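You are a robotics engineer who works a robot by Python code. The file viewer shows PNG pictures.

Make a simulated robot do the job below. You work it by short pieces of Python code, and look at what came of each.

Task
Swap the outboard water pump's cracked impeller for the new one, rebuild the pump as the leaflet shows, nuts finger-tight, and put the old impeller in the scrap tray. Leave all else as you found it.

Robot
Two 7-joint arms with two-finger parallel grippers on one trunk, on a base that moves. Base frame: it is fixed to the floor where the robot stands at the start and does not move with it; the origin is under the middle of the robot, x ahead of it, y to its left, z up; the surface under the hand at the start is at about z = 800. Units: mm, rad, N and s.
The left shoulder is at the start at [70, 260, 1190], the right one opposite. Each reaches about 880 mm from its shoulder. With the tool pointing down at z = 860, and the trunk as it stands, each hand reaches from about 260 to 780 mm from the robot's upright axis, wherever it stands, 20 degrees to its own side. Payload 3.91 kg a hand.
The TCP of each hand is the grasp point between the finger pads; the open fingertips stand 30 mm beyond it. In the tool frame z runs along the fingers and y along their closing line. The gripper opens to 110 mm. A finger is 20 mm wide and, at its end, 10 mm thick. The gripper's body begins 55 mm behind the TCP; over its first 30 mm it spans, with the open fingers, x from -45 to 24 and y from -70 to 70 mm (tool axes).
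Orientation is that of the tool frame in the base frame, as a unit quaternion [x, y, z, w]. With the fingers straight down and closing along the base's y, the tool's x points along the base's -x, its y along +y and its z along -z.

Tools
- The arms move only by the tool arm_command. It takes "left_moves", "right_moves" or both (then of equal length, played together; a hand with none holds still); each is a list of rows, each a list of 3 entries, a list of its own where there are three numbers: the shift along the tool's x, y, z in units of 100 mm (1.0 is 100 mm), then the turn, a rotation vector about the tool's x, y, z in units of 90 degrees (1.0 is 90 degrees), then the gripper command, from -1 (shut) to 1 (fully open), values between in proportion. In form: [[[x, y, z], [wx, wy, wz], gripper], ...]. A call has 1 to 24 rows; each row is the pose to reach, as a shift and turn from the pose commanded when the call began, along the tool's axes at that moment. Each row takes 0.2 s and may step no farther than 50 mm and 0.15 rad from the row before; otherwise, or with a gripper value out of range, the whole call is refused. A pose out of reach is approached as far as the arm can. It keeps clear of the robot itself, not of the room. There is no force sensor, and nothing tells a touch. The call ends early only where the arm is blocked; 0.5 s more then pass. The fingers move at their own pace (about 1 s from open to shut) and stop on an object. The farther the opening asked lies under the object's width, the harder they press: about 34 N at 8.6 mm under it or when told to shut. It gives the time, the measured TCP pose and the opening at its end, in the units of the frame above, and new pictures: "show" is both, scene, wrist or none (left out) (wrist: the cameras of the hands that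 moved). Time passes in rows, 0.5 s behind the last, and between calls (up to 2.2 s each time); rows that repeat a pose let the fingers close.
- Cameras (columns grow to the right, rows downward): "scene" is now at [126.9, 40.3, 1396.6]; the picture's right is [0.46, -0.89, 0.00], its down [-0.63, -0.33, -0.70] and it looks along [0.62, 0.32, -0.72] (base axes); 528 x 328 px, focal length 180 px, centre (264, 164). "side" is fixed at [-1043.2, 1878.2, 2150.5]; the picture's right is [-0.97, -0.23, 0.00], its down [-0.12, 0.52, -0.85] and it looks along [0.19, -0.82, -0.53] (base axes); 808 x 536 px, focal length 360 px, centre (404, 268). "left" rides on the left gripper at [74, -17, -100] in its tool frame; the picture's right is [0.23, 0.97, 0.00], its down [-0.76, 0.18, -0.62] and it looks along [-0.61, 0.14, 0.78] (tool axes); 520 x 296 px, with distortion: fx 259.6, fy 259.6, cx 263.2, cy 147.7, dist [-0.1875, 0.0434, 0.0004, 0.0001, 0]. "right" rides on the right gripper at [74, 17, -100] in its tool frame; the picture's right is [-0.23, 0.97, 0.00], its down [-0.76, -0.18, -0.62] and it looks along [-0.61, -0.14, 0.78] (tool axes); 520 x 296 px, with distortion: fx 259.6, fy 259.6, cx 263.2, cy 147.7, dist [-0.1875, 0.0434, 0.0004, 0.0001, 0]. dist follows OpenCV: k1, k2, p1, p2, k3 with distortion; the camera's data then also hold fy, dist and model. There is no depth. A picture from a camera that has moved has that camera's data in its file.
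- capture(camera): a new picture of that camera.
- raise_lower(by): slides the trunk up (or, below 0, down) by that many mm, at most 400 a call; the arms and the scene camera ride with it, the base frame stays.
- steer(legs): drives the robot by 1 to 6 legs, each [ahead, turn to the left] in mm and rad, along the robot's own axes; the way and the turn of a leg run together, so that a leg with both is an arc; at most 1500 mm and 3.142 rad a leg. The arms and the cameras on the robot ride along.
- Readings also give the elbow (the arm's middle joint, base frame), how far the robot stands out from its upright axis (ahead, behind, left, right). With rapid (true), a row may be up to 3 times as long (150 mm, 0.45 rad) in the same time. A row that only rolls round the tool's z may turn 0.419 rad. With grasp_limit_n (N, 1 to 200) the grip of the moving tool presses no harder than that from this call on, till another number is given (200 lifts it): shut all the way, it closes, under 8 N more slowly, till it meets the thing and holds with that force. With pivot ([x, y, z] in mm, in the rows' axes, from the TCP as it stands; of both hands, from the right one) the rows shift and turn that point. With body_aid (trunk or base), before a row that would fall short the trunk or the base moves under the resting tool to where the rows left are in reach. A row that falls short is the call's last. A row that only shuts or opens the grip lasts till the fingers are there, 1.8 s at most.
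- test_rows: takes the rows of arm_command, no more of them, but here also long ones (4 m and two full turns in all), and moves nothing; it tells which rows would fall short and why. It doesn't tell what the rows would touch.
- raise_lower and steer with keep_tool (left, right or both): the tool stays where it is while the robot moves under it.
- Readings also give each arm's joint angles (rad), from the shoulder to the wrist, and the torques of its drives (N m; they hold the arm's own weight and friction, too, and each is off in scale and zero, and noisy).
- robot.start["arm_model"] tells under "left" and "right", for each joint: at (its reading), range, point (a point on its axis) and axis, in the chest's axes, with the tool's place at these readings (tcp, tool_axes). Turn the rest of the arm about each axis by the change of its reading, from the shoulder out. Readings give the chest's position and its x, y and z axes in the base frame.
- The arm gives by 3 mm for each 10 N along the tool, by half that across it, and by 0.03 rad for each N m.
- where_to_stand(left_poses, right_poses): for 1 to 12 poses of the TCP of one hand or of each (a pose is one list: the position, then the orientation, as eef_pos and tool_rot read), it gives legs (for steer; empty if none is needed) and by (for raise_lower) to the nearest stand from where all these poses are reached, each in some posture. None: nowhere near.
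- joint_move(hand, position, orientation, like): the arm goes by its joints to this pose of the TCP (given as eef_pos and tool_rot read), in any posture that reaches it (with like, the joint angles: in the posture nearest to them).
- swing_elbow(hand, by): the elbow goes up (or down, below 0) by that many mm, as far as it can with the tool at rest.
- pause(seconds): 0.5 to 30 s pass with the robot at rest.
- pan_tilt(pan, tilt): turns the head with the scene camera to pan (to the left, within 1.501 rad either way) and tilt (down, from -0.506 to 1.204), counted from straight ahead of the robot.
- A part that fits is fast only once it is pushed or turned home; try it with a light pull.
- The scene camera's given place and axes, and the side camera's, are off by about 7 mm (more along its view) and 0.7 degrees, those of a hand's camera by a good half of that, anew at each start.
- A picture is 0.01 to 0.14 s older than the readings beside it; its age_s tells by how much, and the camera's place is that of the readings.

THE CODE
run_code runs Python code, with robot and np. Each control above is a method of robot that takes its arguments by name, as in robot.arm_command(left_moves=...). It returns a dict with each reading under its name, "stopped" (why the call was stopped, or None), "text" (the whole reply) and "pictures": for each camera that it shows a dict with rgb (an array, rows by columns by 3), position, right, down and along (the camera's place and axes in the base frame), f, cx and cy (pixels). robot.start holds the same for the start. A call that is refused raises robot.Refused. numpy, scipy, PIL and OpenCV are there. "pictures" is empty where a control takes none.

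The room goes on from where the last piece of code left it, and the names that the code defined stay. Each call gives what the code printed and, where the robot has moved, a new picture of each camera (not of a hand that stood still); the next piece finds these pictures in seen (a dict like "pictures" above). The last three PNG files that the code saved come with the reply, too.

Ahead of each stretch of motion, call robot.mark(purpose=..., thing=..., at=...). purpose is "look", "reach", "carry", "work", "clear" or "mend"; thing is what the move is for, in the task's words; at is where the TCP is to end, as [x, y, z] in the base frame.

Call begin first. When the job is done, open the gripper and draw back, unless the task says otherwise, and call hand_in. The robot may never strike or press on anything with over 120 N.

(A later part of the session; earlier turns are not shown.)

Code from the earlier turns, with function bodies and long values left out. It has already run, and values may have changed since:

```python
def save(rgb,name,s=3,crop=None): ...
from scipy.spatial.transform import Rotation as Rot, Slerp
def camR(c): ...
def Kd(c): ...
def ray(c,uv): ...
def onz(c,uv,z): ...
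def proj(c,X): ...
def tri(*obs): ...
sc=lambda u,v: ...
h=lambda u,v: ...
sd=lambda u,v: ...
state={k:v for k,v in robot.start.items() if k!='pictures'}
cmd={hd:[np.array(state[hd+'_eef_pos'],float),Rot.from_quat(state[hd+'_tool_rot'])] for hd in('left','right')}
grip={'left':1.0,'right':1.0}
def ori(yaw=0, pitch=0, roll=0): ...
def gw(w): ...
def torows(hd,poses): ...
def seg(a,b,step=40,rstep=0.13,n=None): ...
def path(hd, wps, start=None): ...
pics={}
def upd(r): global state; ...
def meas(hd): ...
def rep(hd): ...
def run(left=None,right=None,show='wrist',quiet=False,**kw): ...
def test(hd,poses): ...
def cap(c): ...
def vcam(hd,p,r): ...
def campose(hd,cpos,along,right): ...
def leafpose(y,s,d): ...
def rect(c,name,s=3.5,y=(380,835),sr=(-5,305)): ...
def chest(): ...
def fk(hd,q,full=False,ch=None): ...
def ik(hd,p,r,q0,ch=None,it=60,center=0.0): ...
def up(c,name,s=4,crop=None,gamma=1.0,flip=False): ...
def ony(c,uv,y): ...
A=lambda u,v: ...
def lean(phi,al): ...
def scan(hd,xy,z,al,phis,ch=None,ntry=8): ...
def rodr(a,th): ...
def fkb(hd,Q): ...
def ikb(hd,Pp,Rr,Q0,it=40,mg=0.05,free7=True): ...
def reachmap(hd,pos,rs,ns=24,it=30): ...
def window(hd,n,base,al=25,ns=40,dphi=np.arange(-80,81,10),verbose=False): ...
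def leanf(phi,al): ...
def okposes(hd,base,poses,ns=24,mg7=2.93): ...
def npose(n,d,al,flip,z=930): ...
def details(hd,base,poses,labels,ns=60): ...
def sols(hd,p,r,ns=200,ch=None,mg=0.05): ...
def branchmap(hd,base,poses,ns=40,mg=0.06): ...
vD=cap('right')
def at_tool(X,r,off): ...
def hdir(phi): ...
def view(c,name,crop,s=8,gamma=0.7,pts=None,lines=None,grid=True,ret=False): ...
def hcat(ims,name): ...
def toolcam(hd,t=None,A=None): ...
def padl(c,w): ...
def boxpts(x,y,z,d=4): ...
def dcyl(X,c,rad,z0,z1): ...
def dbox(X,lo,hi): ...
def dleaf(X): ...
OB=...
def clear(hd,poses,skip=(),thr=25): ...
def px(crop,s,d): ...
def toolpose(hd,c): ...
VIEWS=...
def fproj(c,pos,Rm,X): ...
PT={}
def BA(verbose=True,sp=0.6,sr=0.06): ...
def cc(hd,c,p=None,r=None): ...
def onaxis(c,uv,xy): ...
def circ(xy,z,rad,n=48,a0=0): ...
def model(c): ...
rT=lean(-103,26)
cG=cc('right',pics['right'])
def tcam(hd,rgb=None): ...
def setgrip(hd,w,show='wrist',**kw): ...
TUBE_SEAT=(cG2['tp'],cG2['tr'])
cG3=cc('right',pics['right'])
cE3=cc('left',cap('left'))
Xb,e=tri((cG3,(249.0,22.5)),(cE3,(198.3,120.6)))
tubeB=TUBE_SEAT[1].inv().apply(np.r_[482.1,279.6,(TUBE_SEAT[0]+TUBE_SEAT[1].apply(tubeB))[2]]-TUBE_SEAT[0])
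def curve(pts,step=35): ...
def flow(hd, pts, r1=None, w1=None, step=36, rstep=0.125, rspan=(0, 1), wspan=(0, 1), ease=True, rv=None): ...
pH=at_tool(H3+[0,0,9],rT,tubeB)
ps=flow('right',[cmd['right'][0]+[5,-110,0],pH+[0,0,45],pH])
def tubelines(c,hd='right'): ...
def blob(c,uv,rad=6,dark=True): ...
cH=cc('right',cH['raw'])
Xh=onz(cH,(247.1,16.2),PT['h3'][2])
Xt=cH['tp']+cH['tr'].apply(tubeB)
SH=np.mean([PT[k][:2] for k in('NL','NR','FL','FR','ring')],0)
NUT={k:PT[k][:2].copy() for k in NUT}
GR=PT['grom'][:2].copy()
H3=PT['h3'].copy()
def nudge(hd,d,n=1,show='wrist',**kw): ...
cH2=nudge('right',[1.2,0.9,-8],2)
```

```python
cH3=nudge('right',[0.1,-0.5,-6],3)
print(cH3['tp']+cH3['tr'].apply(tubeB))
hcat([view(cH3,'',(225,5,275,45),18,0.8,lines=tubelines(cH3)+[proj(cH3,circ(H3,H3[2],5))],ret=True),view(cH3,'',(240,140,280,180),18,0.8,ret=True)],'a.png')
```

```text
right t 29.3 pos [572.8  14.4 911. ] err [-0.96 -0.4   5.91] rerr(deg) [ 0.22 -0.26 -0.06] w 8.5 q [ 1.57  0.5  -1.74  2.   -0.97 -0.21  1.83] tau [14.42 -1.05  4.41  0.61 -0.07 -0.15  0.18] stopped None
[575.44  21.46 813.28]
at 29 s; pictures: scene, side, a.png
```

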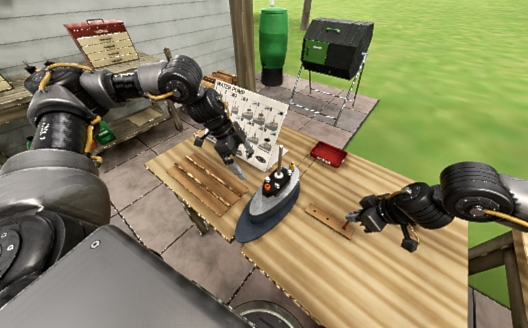

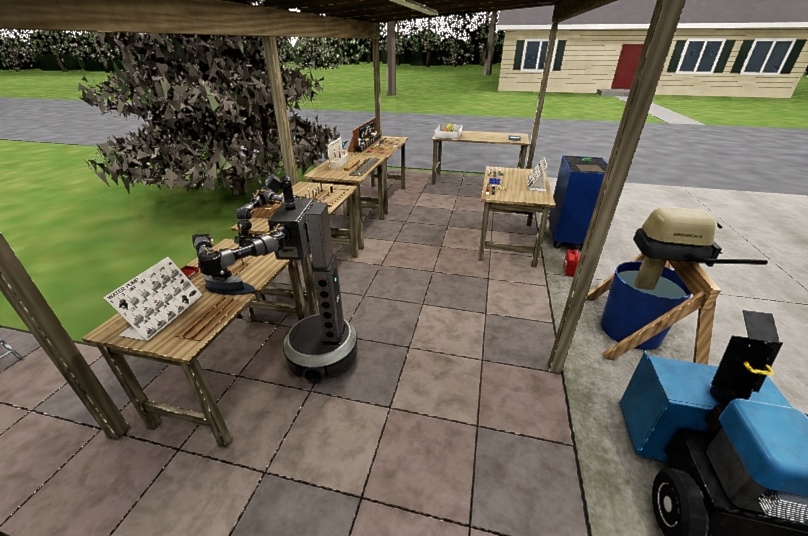

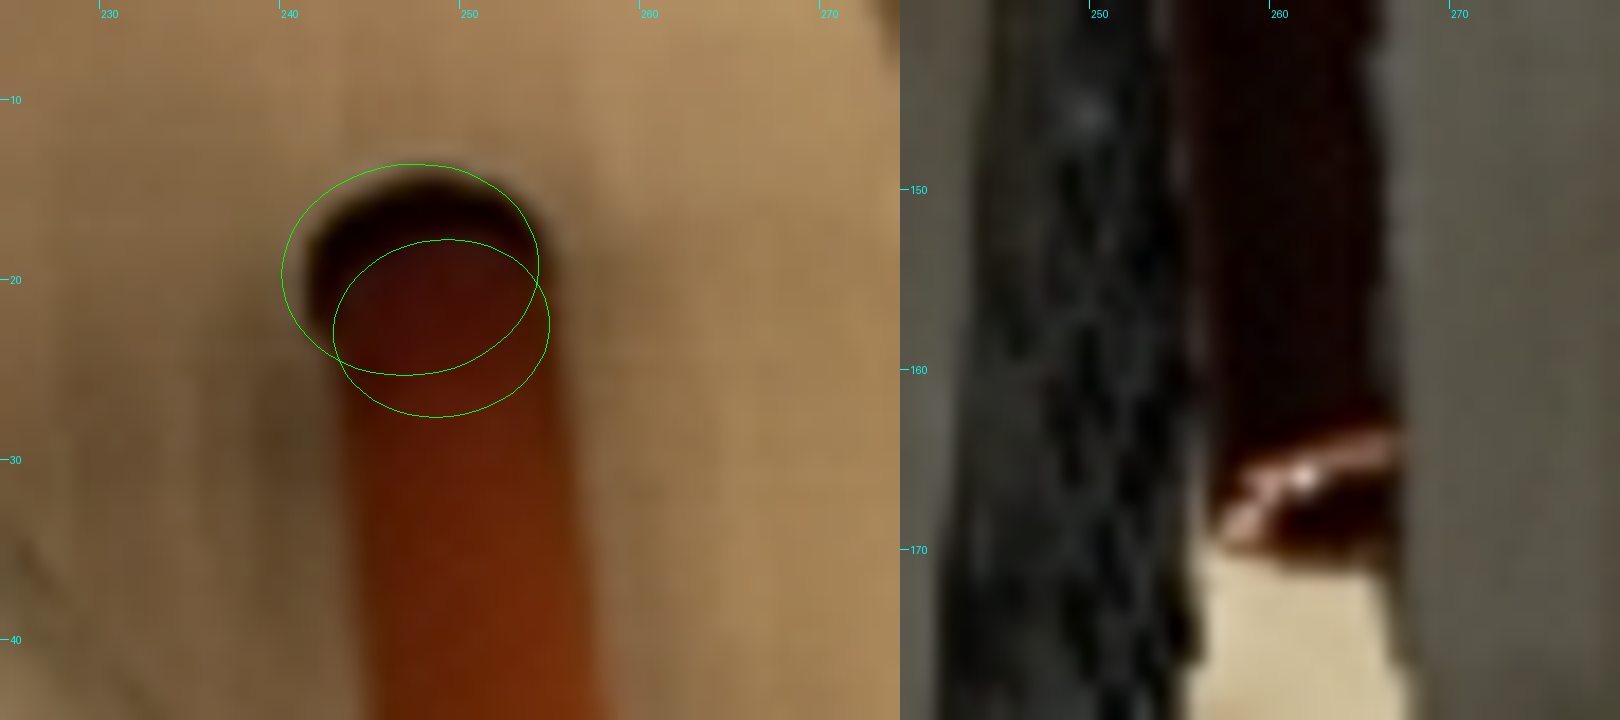

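```python
robot.mark(purpose='mend',thing='water tube',at=list(map(float,cmd['right'][0]+[-0.4,-2,0])))
p=cmd['right'][0].copy();d=-hdir(77)*2.0+[0.3,0,0]
run(right=path('right',[dict(p=p+[0,0,7.5],n=2),dict(p=p+d+[0,0,7.5],n=1),dict(p=p+d+[0,0,1.5],n=3)]));cH4=cc('right',pics['right'])
print(cH4['tp']+cH4['tr'].apply(tubeB))
view(cH4,'a.png',(225,5,275,45),18,0.8,lines=tubelines(cH4))
```

```text
right t 31.0 pos [573.   12.8 905.1] err [-0.61 -0.05 -1.49] rerr(deg) [-0.02  0.    0.01] w 8.5 q [ 1.56  0.51 -1.74  2.   -0.97 -0.21  1.82] tau [20.33 -0.77  8.74  0.32  0.96 -0.55  0.22] stopped None
[574.68  19.58 807.59]
at 31 s; pictures: scene, right, side, a.png
```

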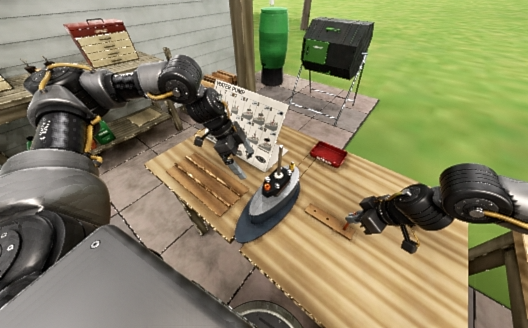

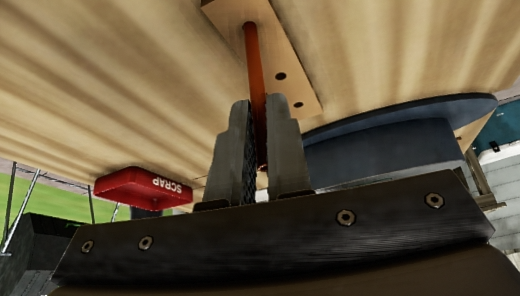

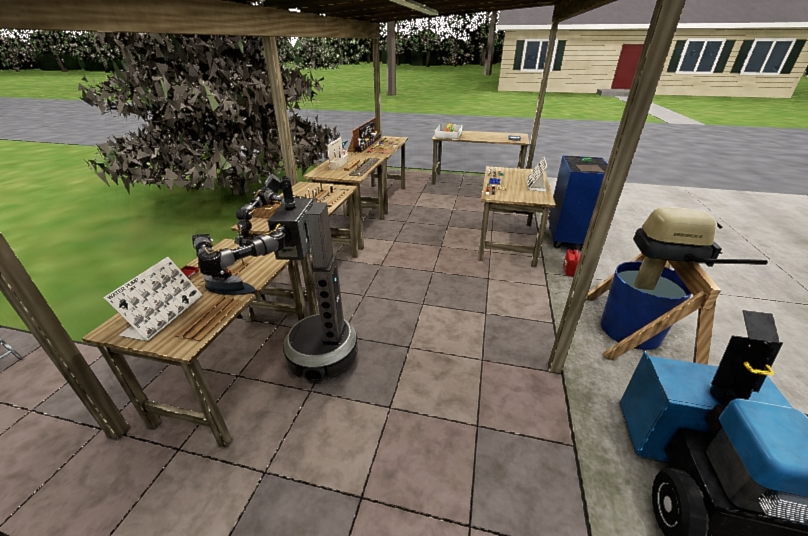

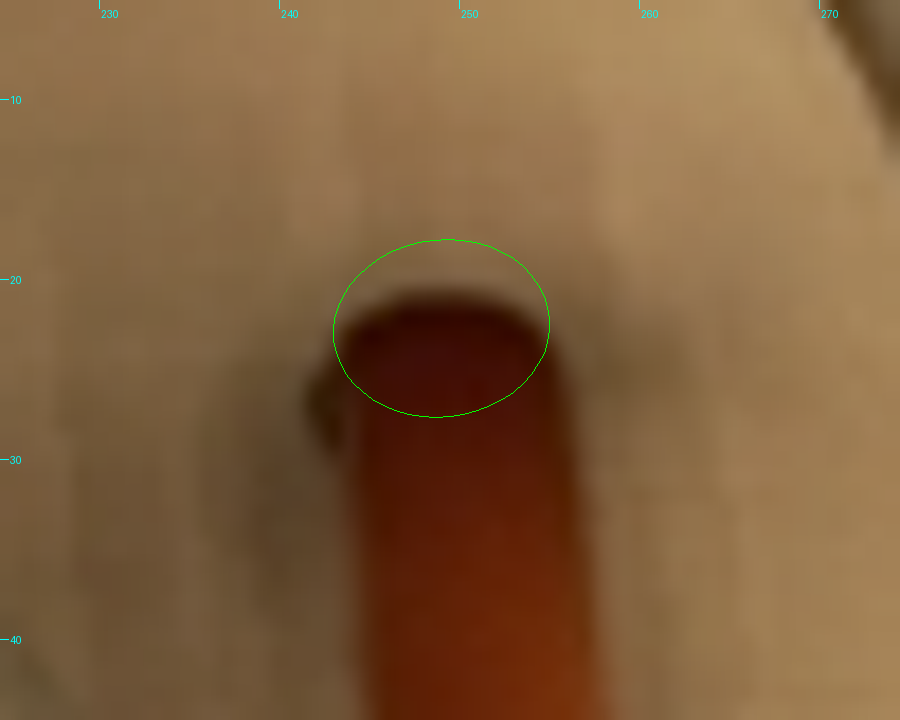

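```python
robot.mark(purpose='carry',thing='water tube',at=list(map(float,cmd['right'][0]+[0,0,-7])))
cH5=nudge('right',[0.3,0,-7],3)
print(cH5['tp']+cH5['tr'].apply(tubeB))
view(cH5,'a.png',(225,5,275,45),18,0.8,lines=tubelines(cH5))
```

```text
right t 31.9 pos [575.5  13.4 900.3] err [1.59 0.55 0.71] rerr(deg) [-0.02  0.    0.01] w 8.5 q [ 1.55  0.51 -1.75  1.99 -0.96 -0.22  1.81] tau [20.23 -0.21  8.37 -0.02  1.04 -0.47  0.15] stopped None
[576.73  19.55 802.33]
at 32 s; pictures: scene, right, side, a.png
```

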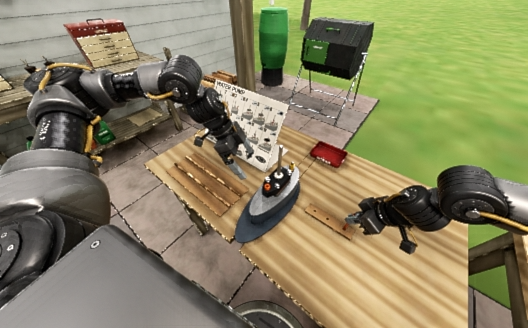

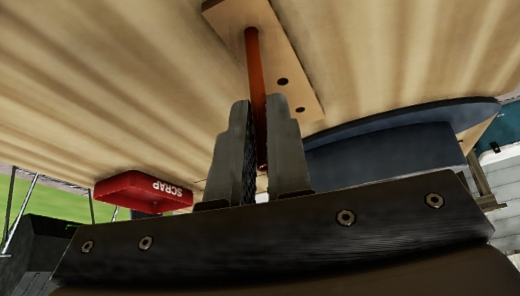

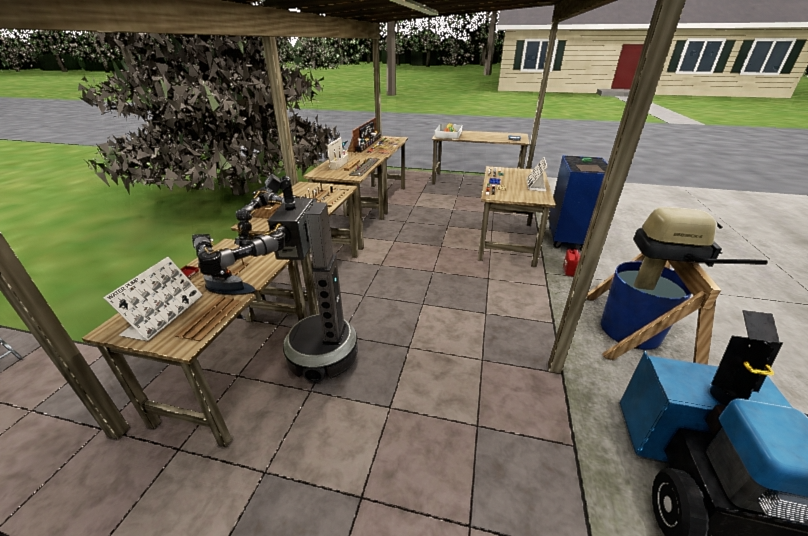

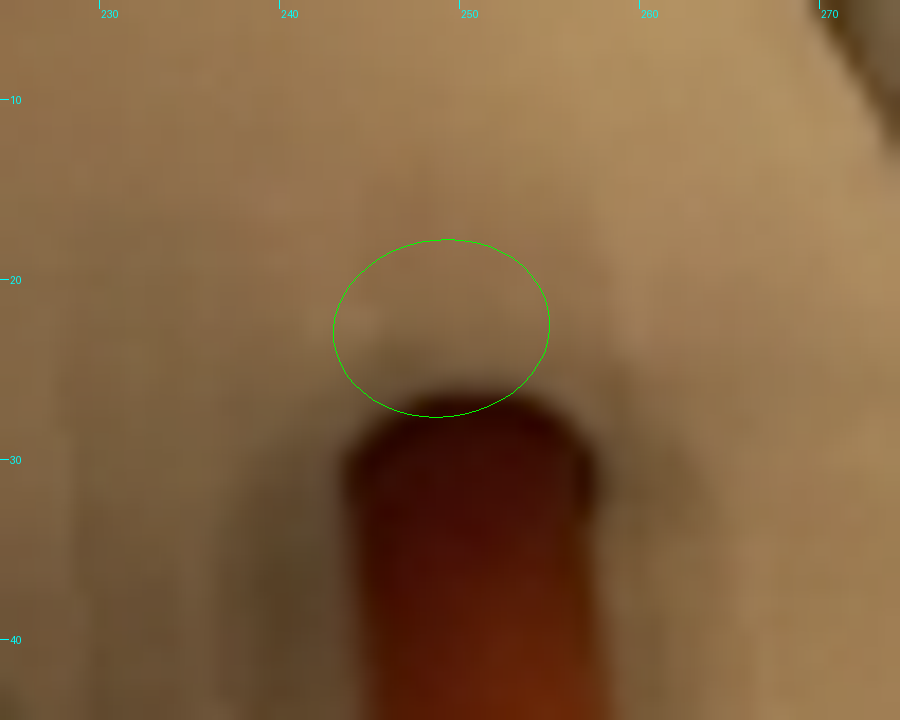

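```python
TUBE_PARK=(cmd['right'][0].copy(),cmd['right'][1],cH5['tp'])
robot.mark(purpose='clear',thing='water tube',at=list(map(float,cmd['right'][0])))
setgrip('right',36);cH6=cc('right',cap('right'))
hcat([view(cH5,'',(205,0,315,190),6,ret=True),view(cH6,'',(205,0,315,190),6,ret=True)],'a.png')
```

```text
right t 32.7 pos [574.7  11.9 897.4] err [ 0.79 -0.95 -2.19] rerr(deg) [-0.02  0.    0.01] w 36.3 q [ 1.54  0.51 -1.75  1.99 -0.96 -0.22  1.81] tau [20.37 -0.32  8.14  0.7   0.86 -0.46  0.25] stopped None
at 33 s; pictures: scene, right, side, a.png
```

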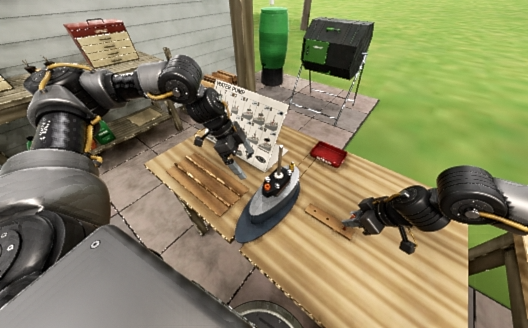

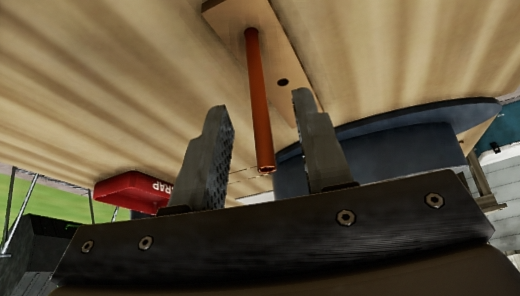

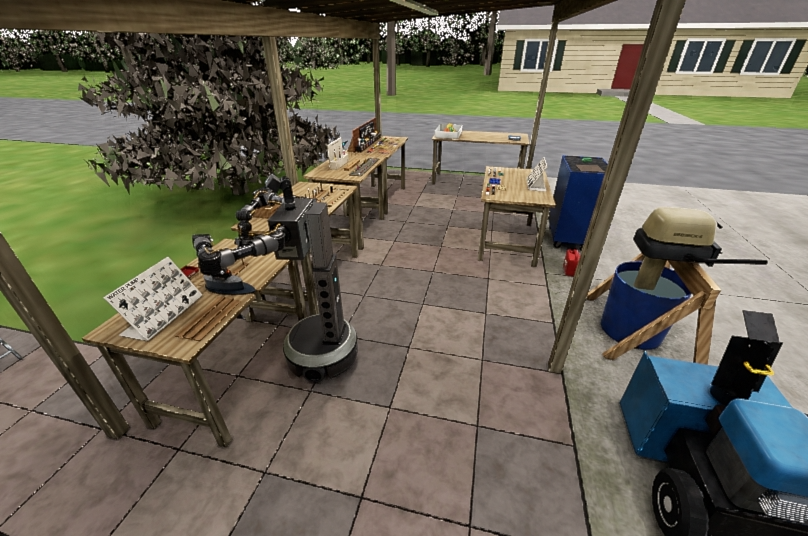

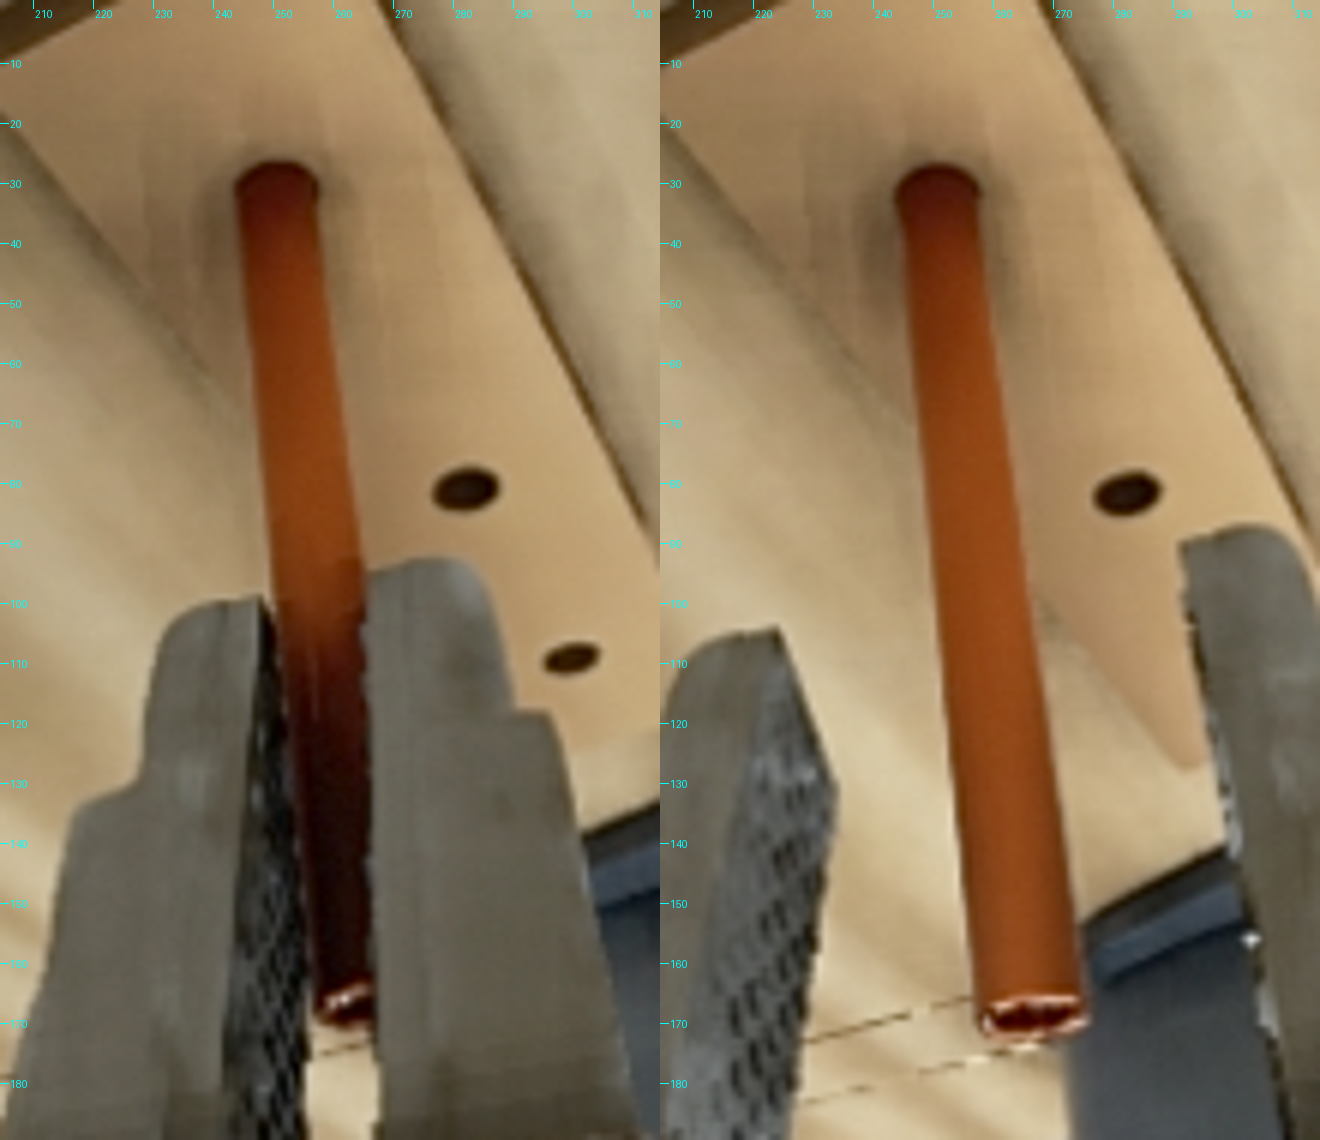

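```python
OB['tube']=lambda X:dcyl(X,H3,5,800,912)
OB['grom']=lambda X:dcyl(X,GR,8.8,926,936.2);OB['ring']=lambda X:dcyl(X,SH,13.7,926,937)
for k in NUT: OB[k]=(lambda X,k=k:np.minimum(dcyl(X,NUT[k],7.5,926,935.3),np.minimum(dcyl(X,NUT[k],8.7,926,928),dcyl(X,NUT[k],4,926,938.5))))
rG=lean(-128,18);offG=np.array([4,0,30.]);pG=at_tool(np.r_[GR,929.8],rG,offG)
p=cmd['right'][0];b=p+rT.apply([0,0,-48])
ps=flow('right',[b,b+[-30,20,55],pG+[-10,-30,45],pG+[0,0,16]],rG,27,rspan=(0.2,0.9),wspan=(0.3,0.9))
print(len(ps),clear('right',ps+[(pG,rG,gw(27))],thr=15),test('right',ps+[(pG,rG,0)]))
robot.mark(purpose='reach',thing='grommet',at=list(map(float,pG)))
run(right=ps);cI=cc('right',pics['right'])
def model(c,parts=('ring','grom','NL','NR','FL','FR')):
    l=[circ(SH,985,6)]
    if 'ring' in parts: l+=[circ(SH,934,13.7),circ(SH,926,13.7)]
    if 'grom' in parts: l+=[circ(GR,936,8.8),circ(GR,926,8.8)]
    for k in NUT:
        if k in parts: l+=[circ(NUT[k],935.2,7.5,6,30),circ(NUT[k],927.5,8.6)]
    return [proj(c,x) for x in l]
view(cI,'a.png',(160,40,330,190),8,lines=model(cI)+padl(tcam('right'),state['right_grip_width']))
```

```text
12 {('fing', 'tube'): (12.7, 1), ('fing', 'grom'): (4.7, 12), ('fing', 'NR'): (2.7, 12), ('body', 'shaft'): (12.7, 11), ('fing', 'hous'): (1.9, 12), ('fing', 'NL'): (12.3, 12)} every row is in reach
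right t 35.6 pos [478.1 276.2 974.5] err [-0.95  0.82 -1.07] rerr(deg) [ 0.19  0.05 -0.19] w 27.4 q [ 1.8  -0.38 -1.72  1.43 -1.22 -0.04  2.68] tau [18.07  3.02  7.15 -1.93  0.32 -0.57  0.15] stopped None
at 36 s; pictures: scene, right, side, a.png
```

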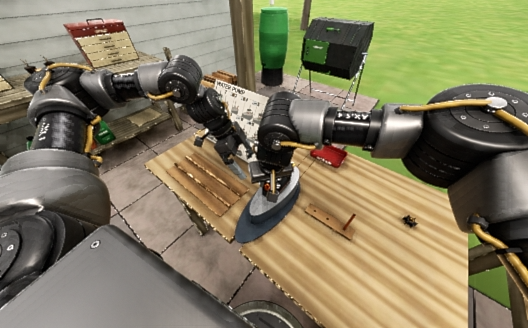

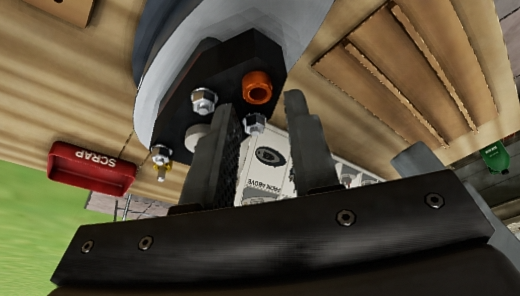

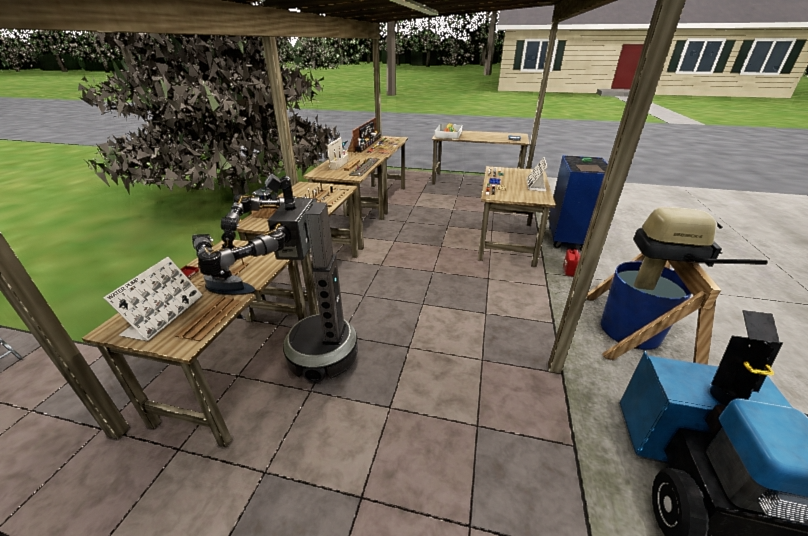

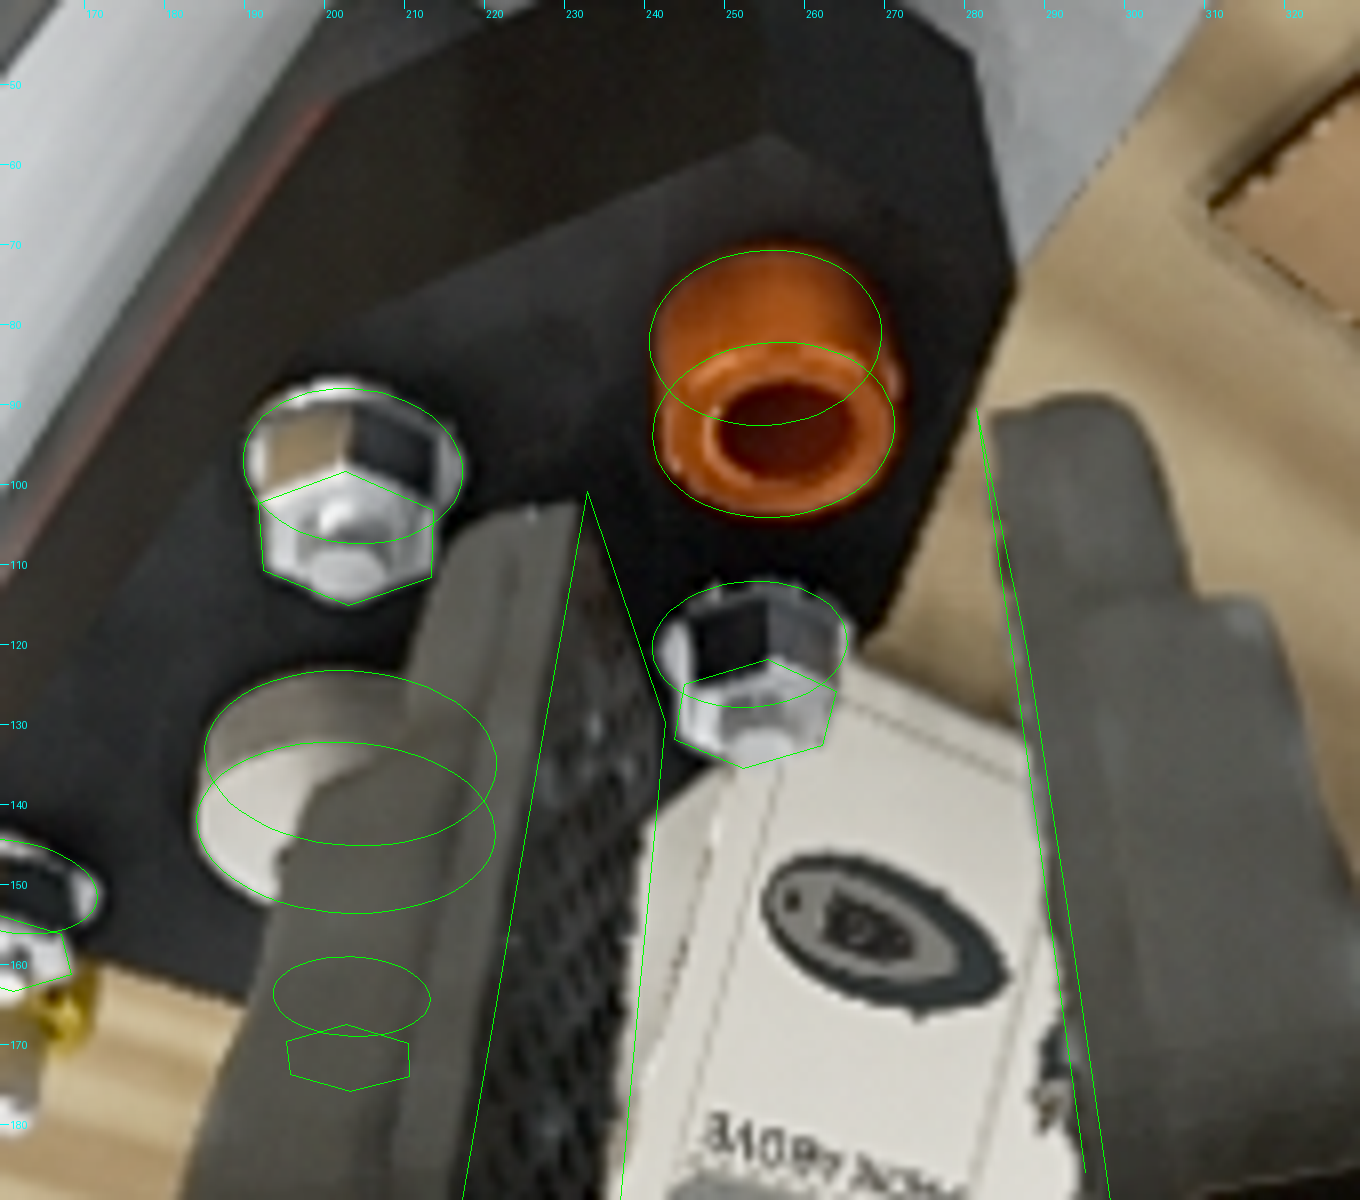

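```python
d=pG-cI['tp'];print(d)
cI2=nudge('right',d,3)
print(cI2['tp']-pG)
robot.mark(purpose='work',thing='grommet',at=list(map(float,pG+[0,0,28])))
setgrip('right',0);cI3=cc('right',pics['right']);GROM_SEAT=(cmd['right'][0].copy(),rG,cI3['tp'])
cE4=cc('left',cap('left'))
p=cmd['right'][0]
run(right=path('right',[dict(p=p+[0,0,12],n=4),dict(p=p+[0,0,28],n=2)]));cI4=cc('right',pics['right']);cE5=cc('left',cap('left'))
hcat([view(cI3,'',(200,40,310,160),7,ret=True),view(cI4,'',(200,40,310,160),7,ret=True)],'a.png')
hcat([view(cE4,'',(160,60,260,170),8,ret=True),view(cE5,'',(160,60,260,170),8,ret=True)],'b.png')
```

```text
[  0.91  -0.85 -15.4 ]
right t 36.6 pos [479.6 273.9 959. ] err [-0.36 -0.63 -1.17] rerr(deg) [ 0.24 -0.05 -0.2 ] w 27.5 q [ 1.76 -0.38 -1.74  1.44 -1.21 -0.07  2.67] tau [17.88  1.77  7.22 -1.12  0.29 -0.5   0.34] stopped None
[ 0.13 -1.02 -0.89]
right t 37.1 pos [479.1 273.9 959.1] err [-0.86 -0.63 -1.07] rerr(deg) [ 0.08 -0.01 -0.11] w 16.0 q [ 1.76 -0.38 -1.74  1.43 -1.21 -0.07  2.67] tau [18.83  2.16  7.48 -1.85  0.49 -0.59  0.18] stopped None
right t 38.7 pos [479.6 274.9 987.5] err [-0.36  0.37 -0.67] rerr(deg) [ 0.18  0.04 -0.09] w 16.0 q [ 1.83 -0.37 -1.71  1.44 -1.23 -0.01  2.68] tau [18.35  3.13  7.57 -1.98  0.37 -0.57  0.27] stopped None
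at 39 s; pictures: scene, right, side, a.png, b.png
```

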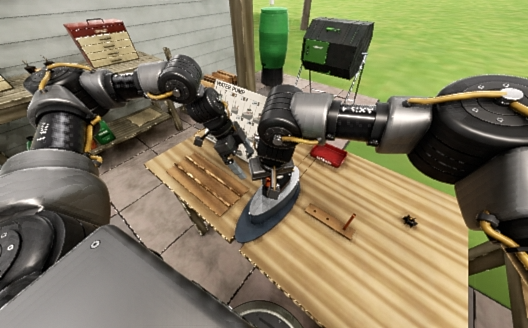

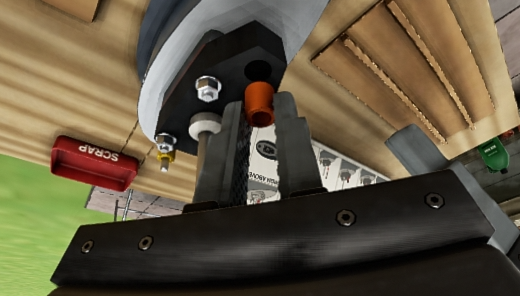

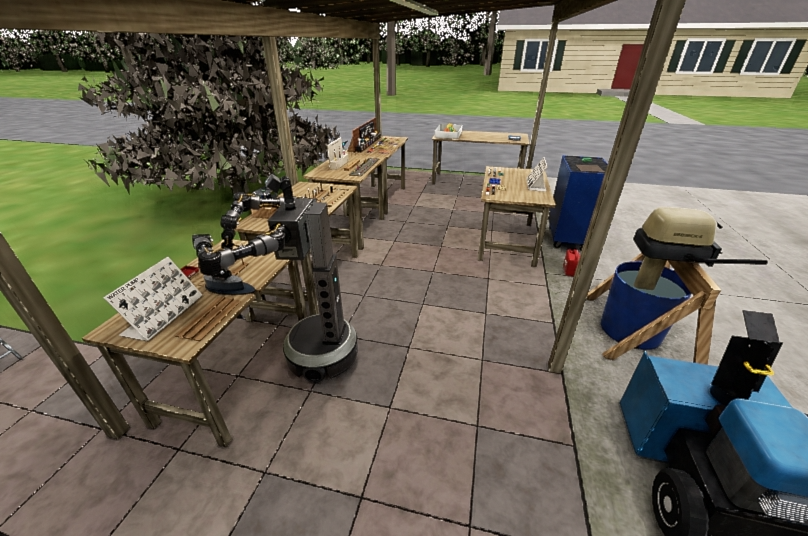

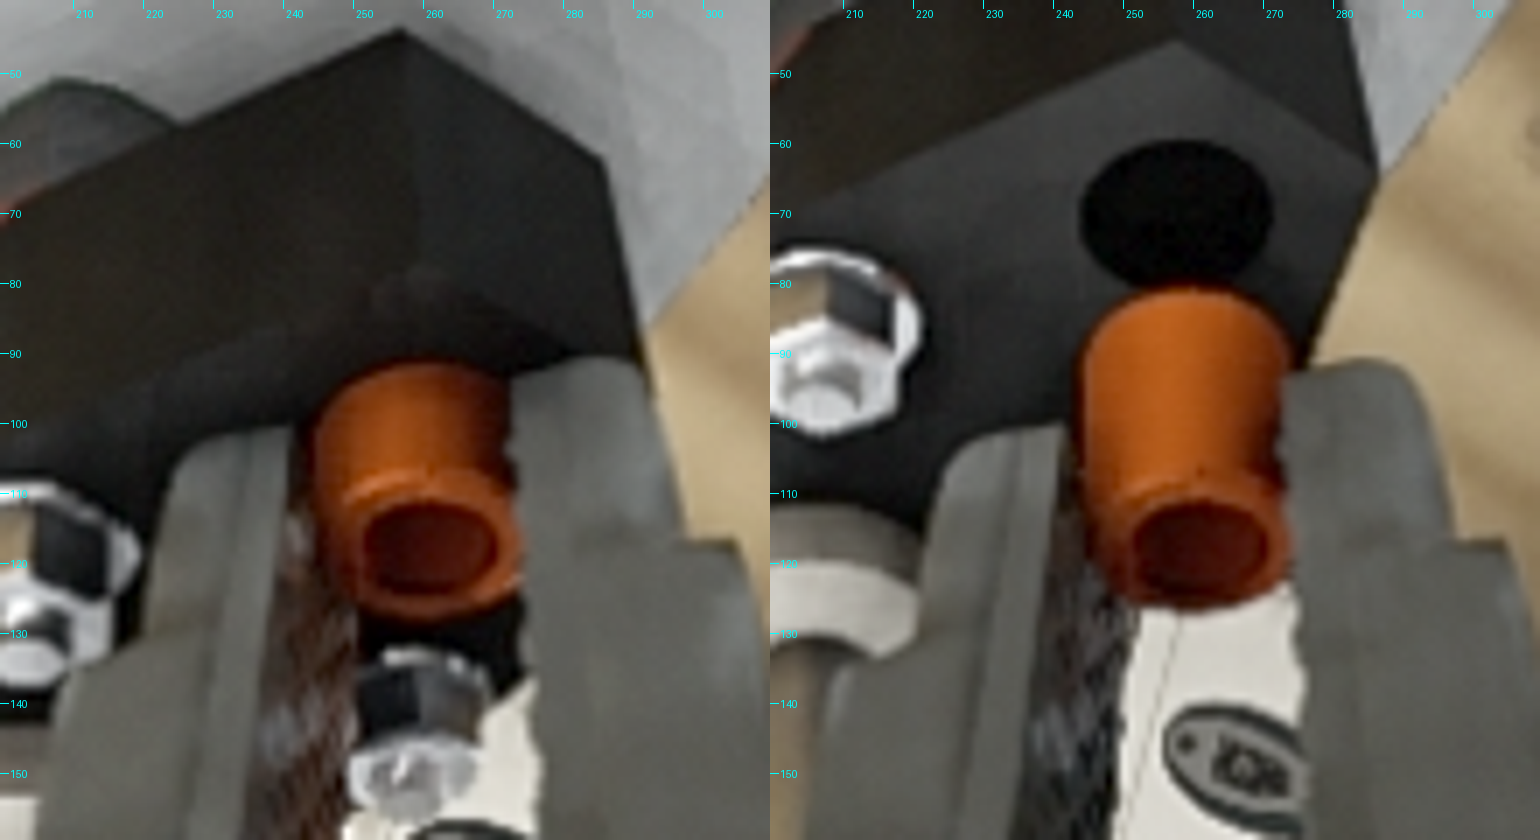

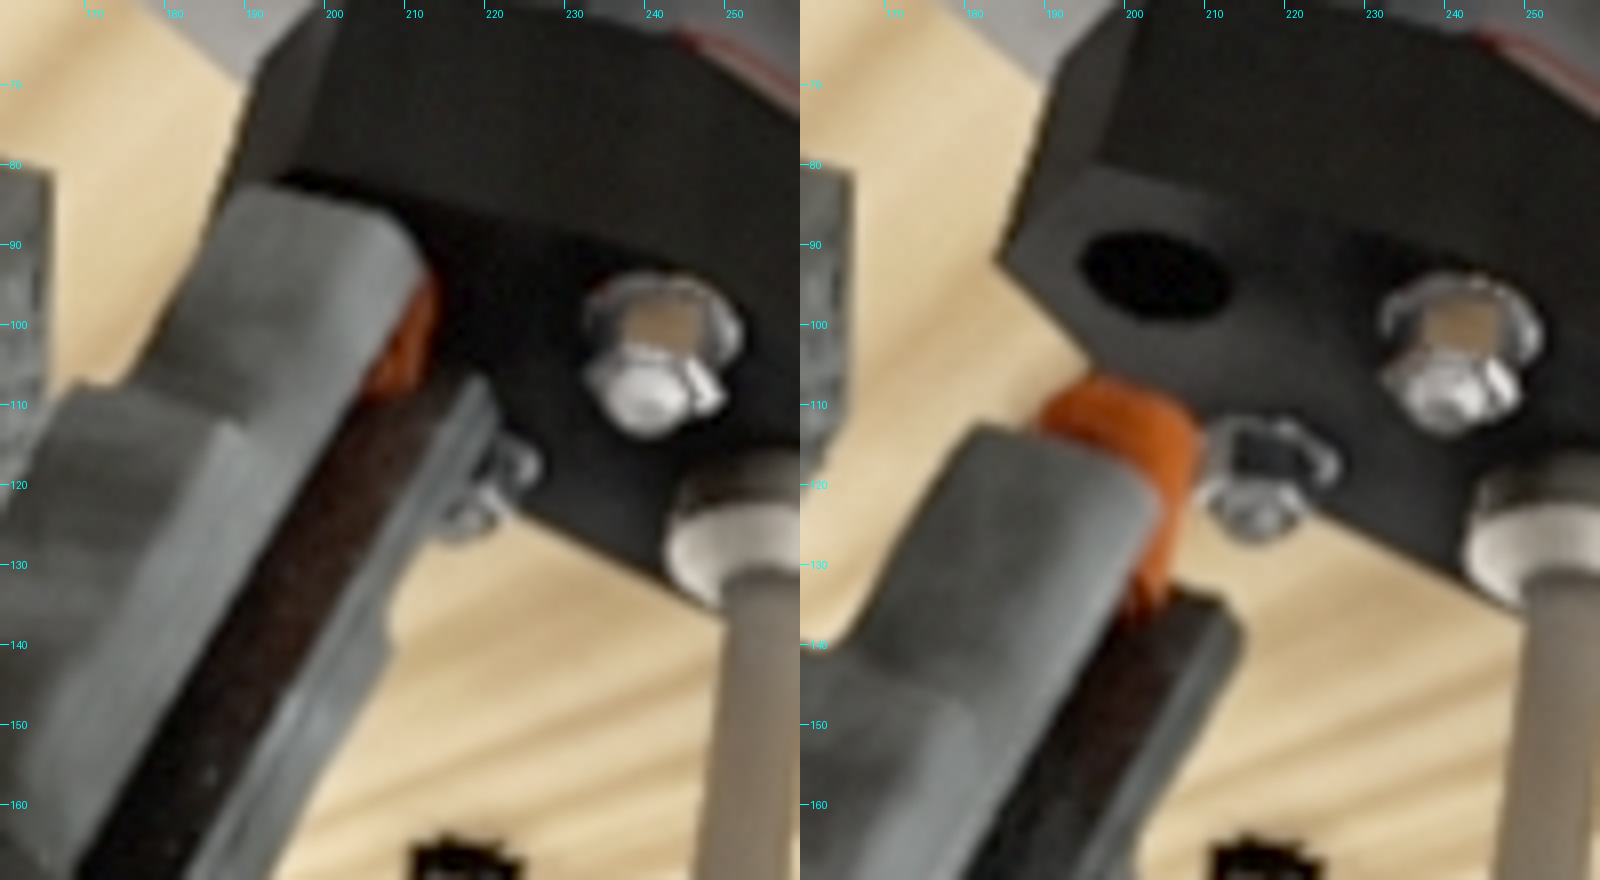

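```python
# grommet length from the near edge of its foot
for z in(914,915,916,917,918): print(z,proj(cI3,circ(GR,z,8)).min(0)[1],end='; ')
print(proj(cI3,np.r_[GR,936]))
del OB['grom']
GPARK=np.array([470,120,800.]);dG=GPARK-np.r_[GR,916.0]
pGp=GROM_SEAT[0]+dG
psR=flow('right',[cmd['right'][0]+[-8,-70,6],pGp+[0,0,50],pGp+[0,0,7]])
rRg=lean(163,40);offRg=np.array([8.5,0,30.]);pRg=at_tool(np.r_[SH,928.6],rRg,offRg)
psL=flow('left',[pRg+hdir(163)*55+[0,25,40],pRg+hdir(163)*12+[0,0,16]],rRg,40,rspan=(0,0.8),wspan=(0,0.7))
print(len(psR),len(psL));print(clear('right',psR,thr=15),clear('left',psL+[(pRg,rRg,gw(40))],thr=15))
print(test('right',psR));print(test('left',psL+[(pRg,rRg,0),(pRg+[0,0,70],rRg,0),(pRg+[0,0,148],rRg,0),(at_tool([585,450,803],rRg,offRg),rRg,0)]))
```

```text
914 76.44104675369981; 915 77.58245592755281; 916 78.73427726112392; 917 79.89662581130646; 918 81.06961777288406; [262.08 114.37]
8 8
{} {('fing', 'shaft'): (11.8, 6), ('fing', 'NR'): (10.2, 8), ('fing', 'ring'): (6.3, 8), ('fing', 'hous'): (1.6, 8), ('fing', 'FL'): (8.6, 8), ('body', 'shaft'): (7.7, 8)}
every row is in reach
left hand would fall short: row 7, 8, 9, 10, 11, 12 (row 7: the arm would meet the other arm; short by 9.0 mm and 0.052 rad; another posture of the arm reaches the last pose; with body_aid the robot looks for a place from which the rows are in reach)
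at 39 s; pictures: scene, side
```

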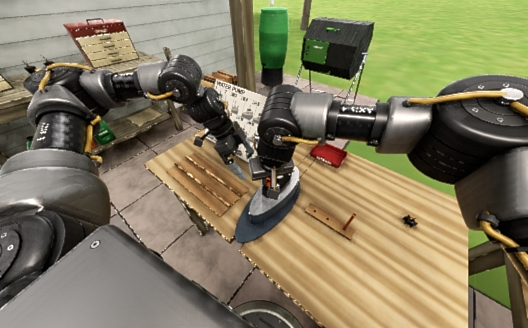

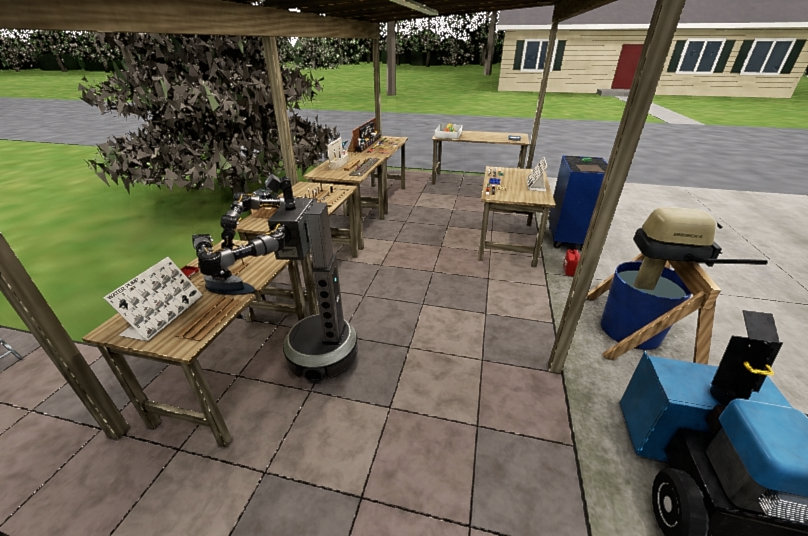

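```python
robot.mark(purpose='carry',thing='grommet',at=list(map(float,pGp)))
run(right=psR+seg(psR[-1],(pGp+[0,0,1.5],rG,-1),n=2));cJ=cc('right',pics['right'])
print(cJ['tp']-GROM_SEAT[2]+np.r_[GR,915.5])
view(cJ,'a.png',(200,40,310,160),7)
```

```text
right t 41.0 pos [468.3 114.3 846.7] err [ 0.76 -0.54  1.03] rerr(deg) [0.11 0.14 0.02] w 16.0 q [ 1.54 -0.04 -1.91  1.97 -1.16 -0.45  2.8 ] tau [19.04 -0.71  7.09  0.37  0.29 -0.63  0.16] stopped None
[470.66 119.39 803.6 ]
at 41 s; pictures: scene, right, side, a.png
```

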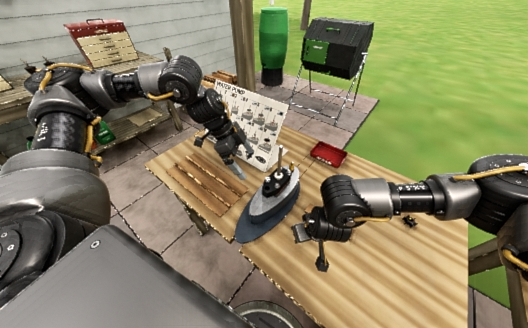

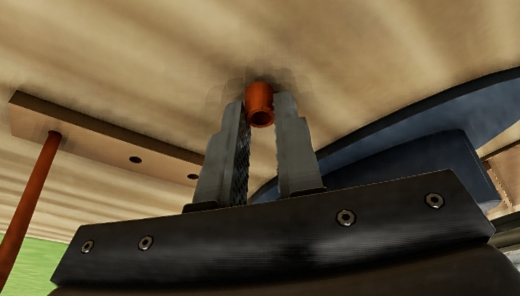

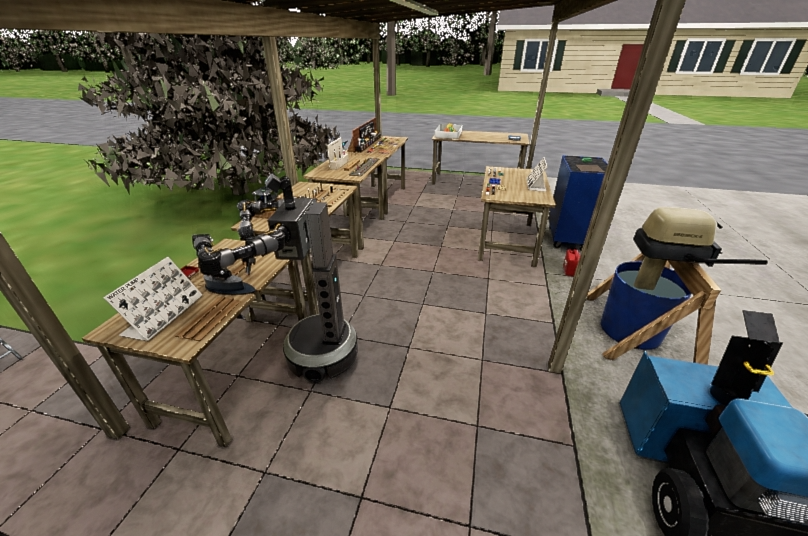

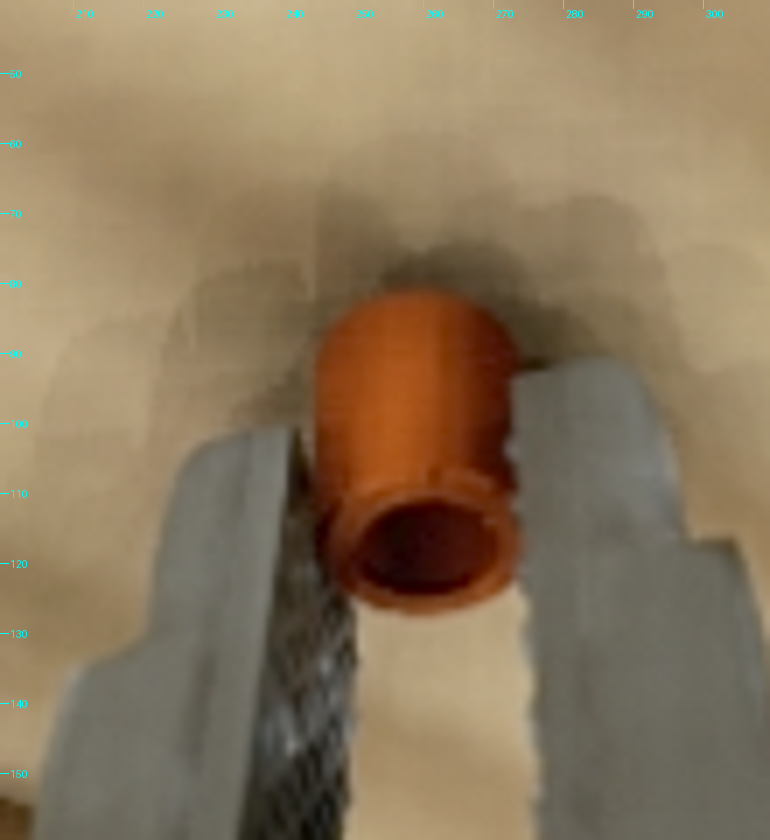

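```python
cJ2=nudge('right',[0,0,-3],2)
GROM_PARK=(cmd['right'][0].copy(),rG,cJ2['tp'])
robot.mark(purpose='clear',thing='grommet',at=list(map(float,cmd['right'][0])))
setgrip('right',30);cJ3=cc('right',cap('right'))
hcat([view(cJ2,'',(200,40,310,160),7,ret=True),view(cJ3,'',(200,40,310,160),7,ret=True)],'a.png')
```

```text
right t 41.6 pos [467.7 113.6 841.8] err [ 0.16 -1.24 -0.87] rerr(deg) [ 0.09  0.   -0.21] w 16.0 q [ 1.54 -0.04 -1.91  1.96 -1.16 -0.46  2.79] tau [19.35 -0.82  7.29  0.11  0.37 -0.64  0.24] stopped None
right t 42.6 pos [467.8 113.7 841.6] err [ 0.26 -1.14 -1.07] rerr(deg) [ 0.09  0.   -0.21] w 29.9 q [ 1.53 -0.04 -1.91  1.96 -1.16 -0.46  2.79] tau [20.07 -1.33  7.25  0.81  0.24 -0.51  0.21] stopped None
at 43 s; pictures: scene, right, side, a.png
```

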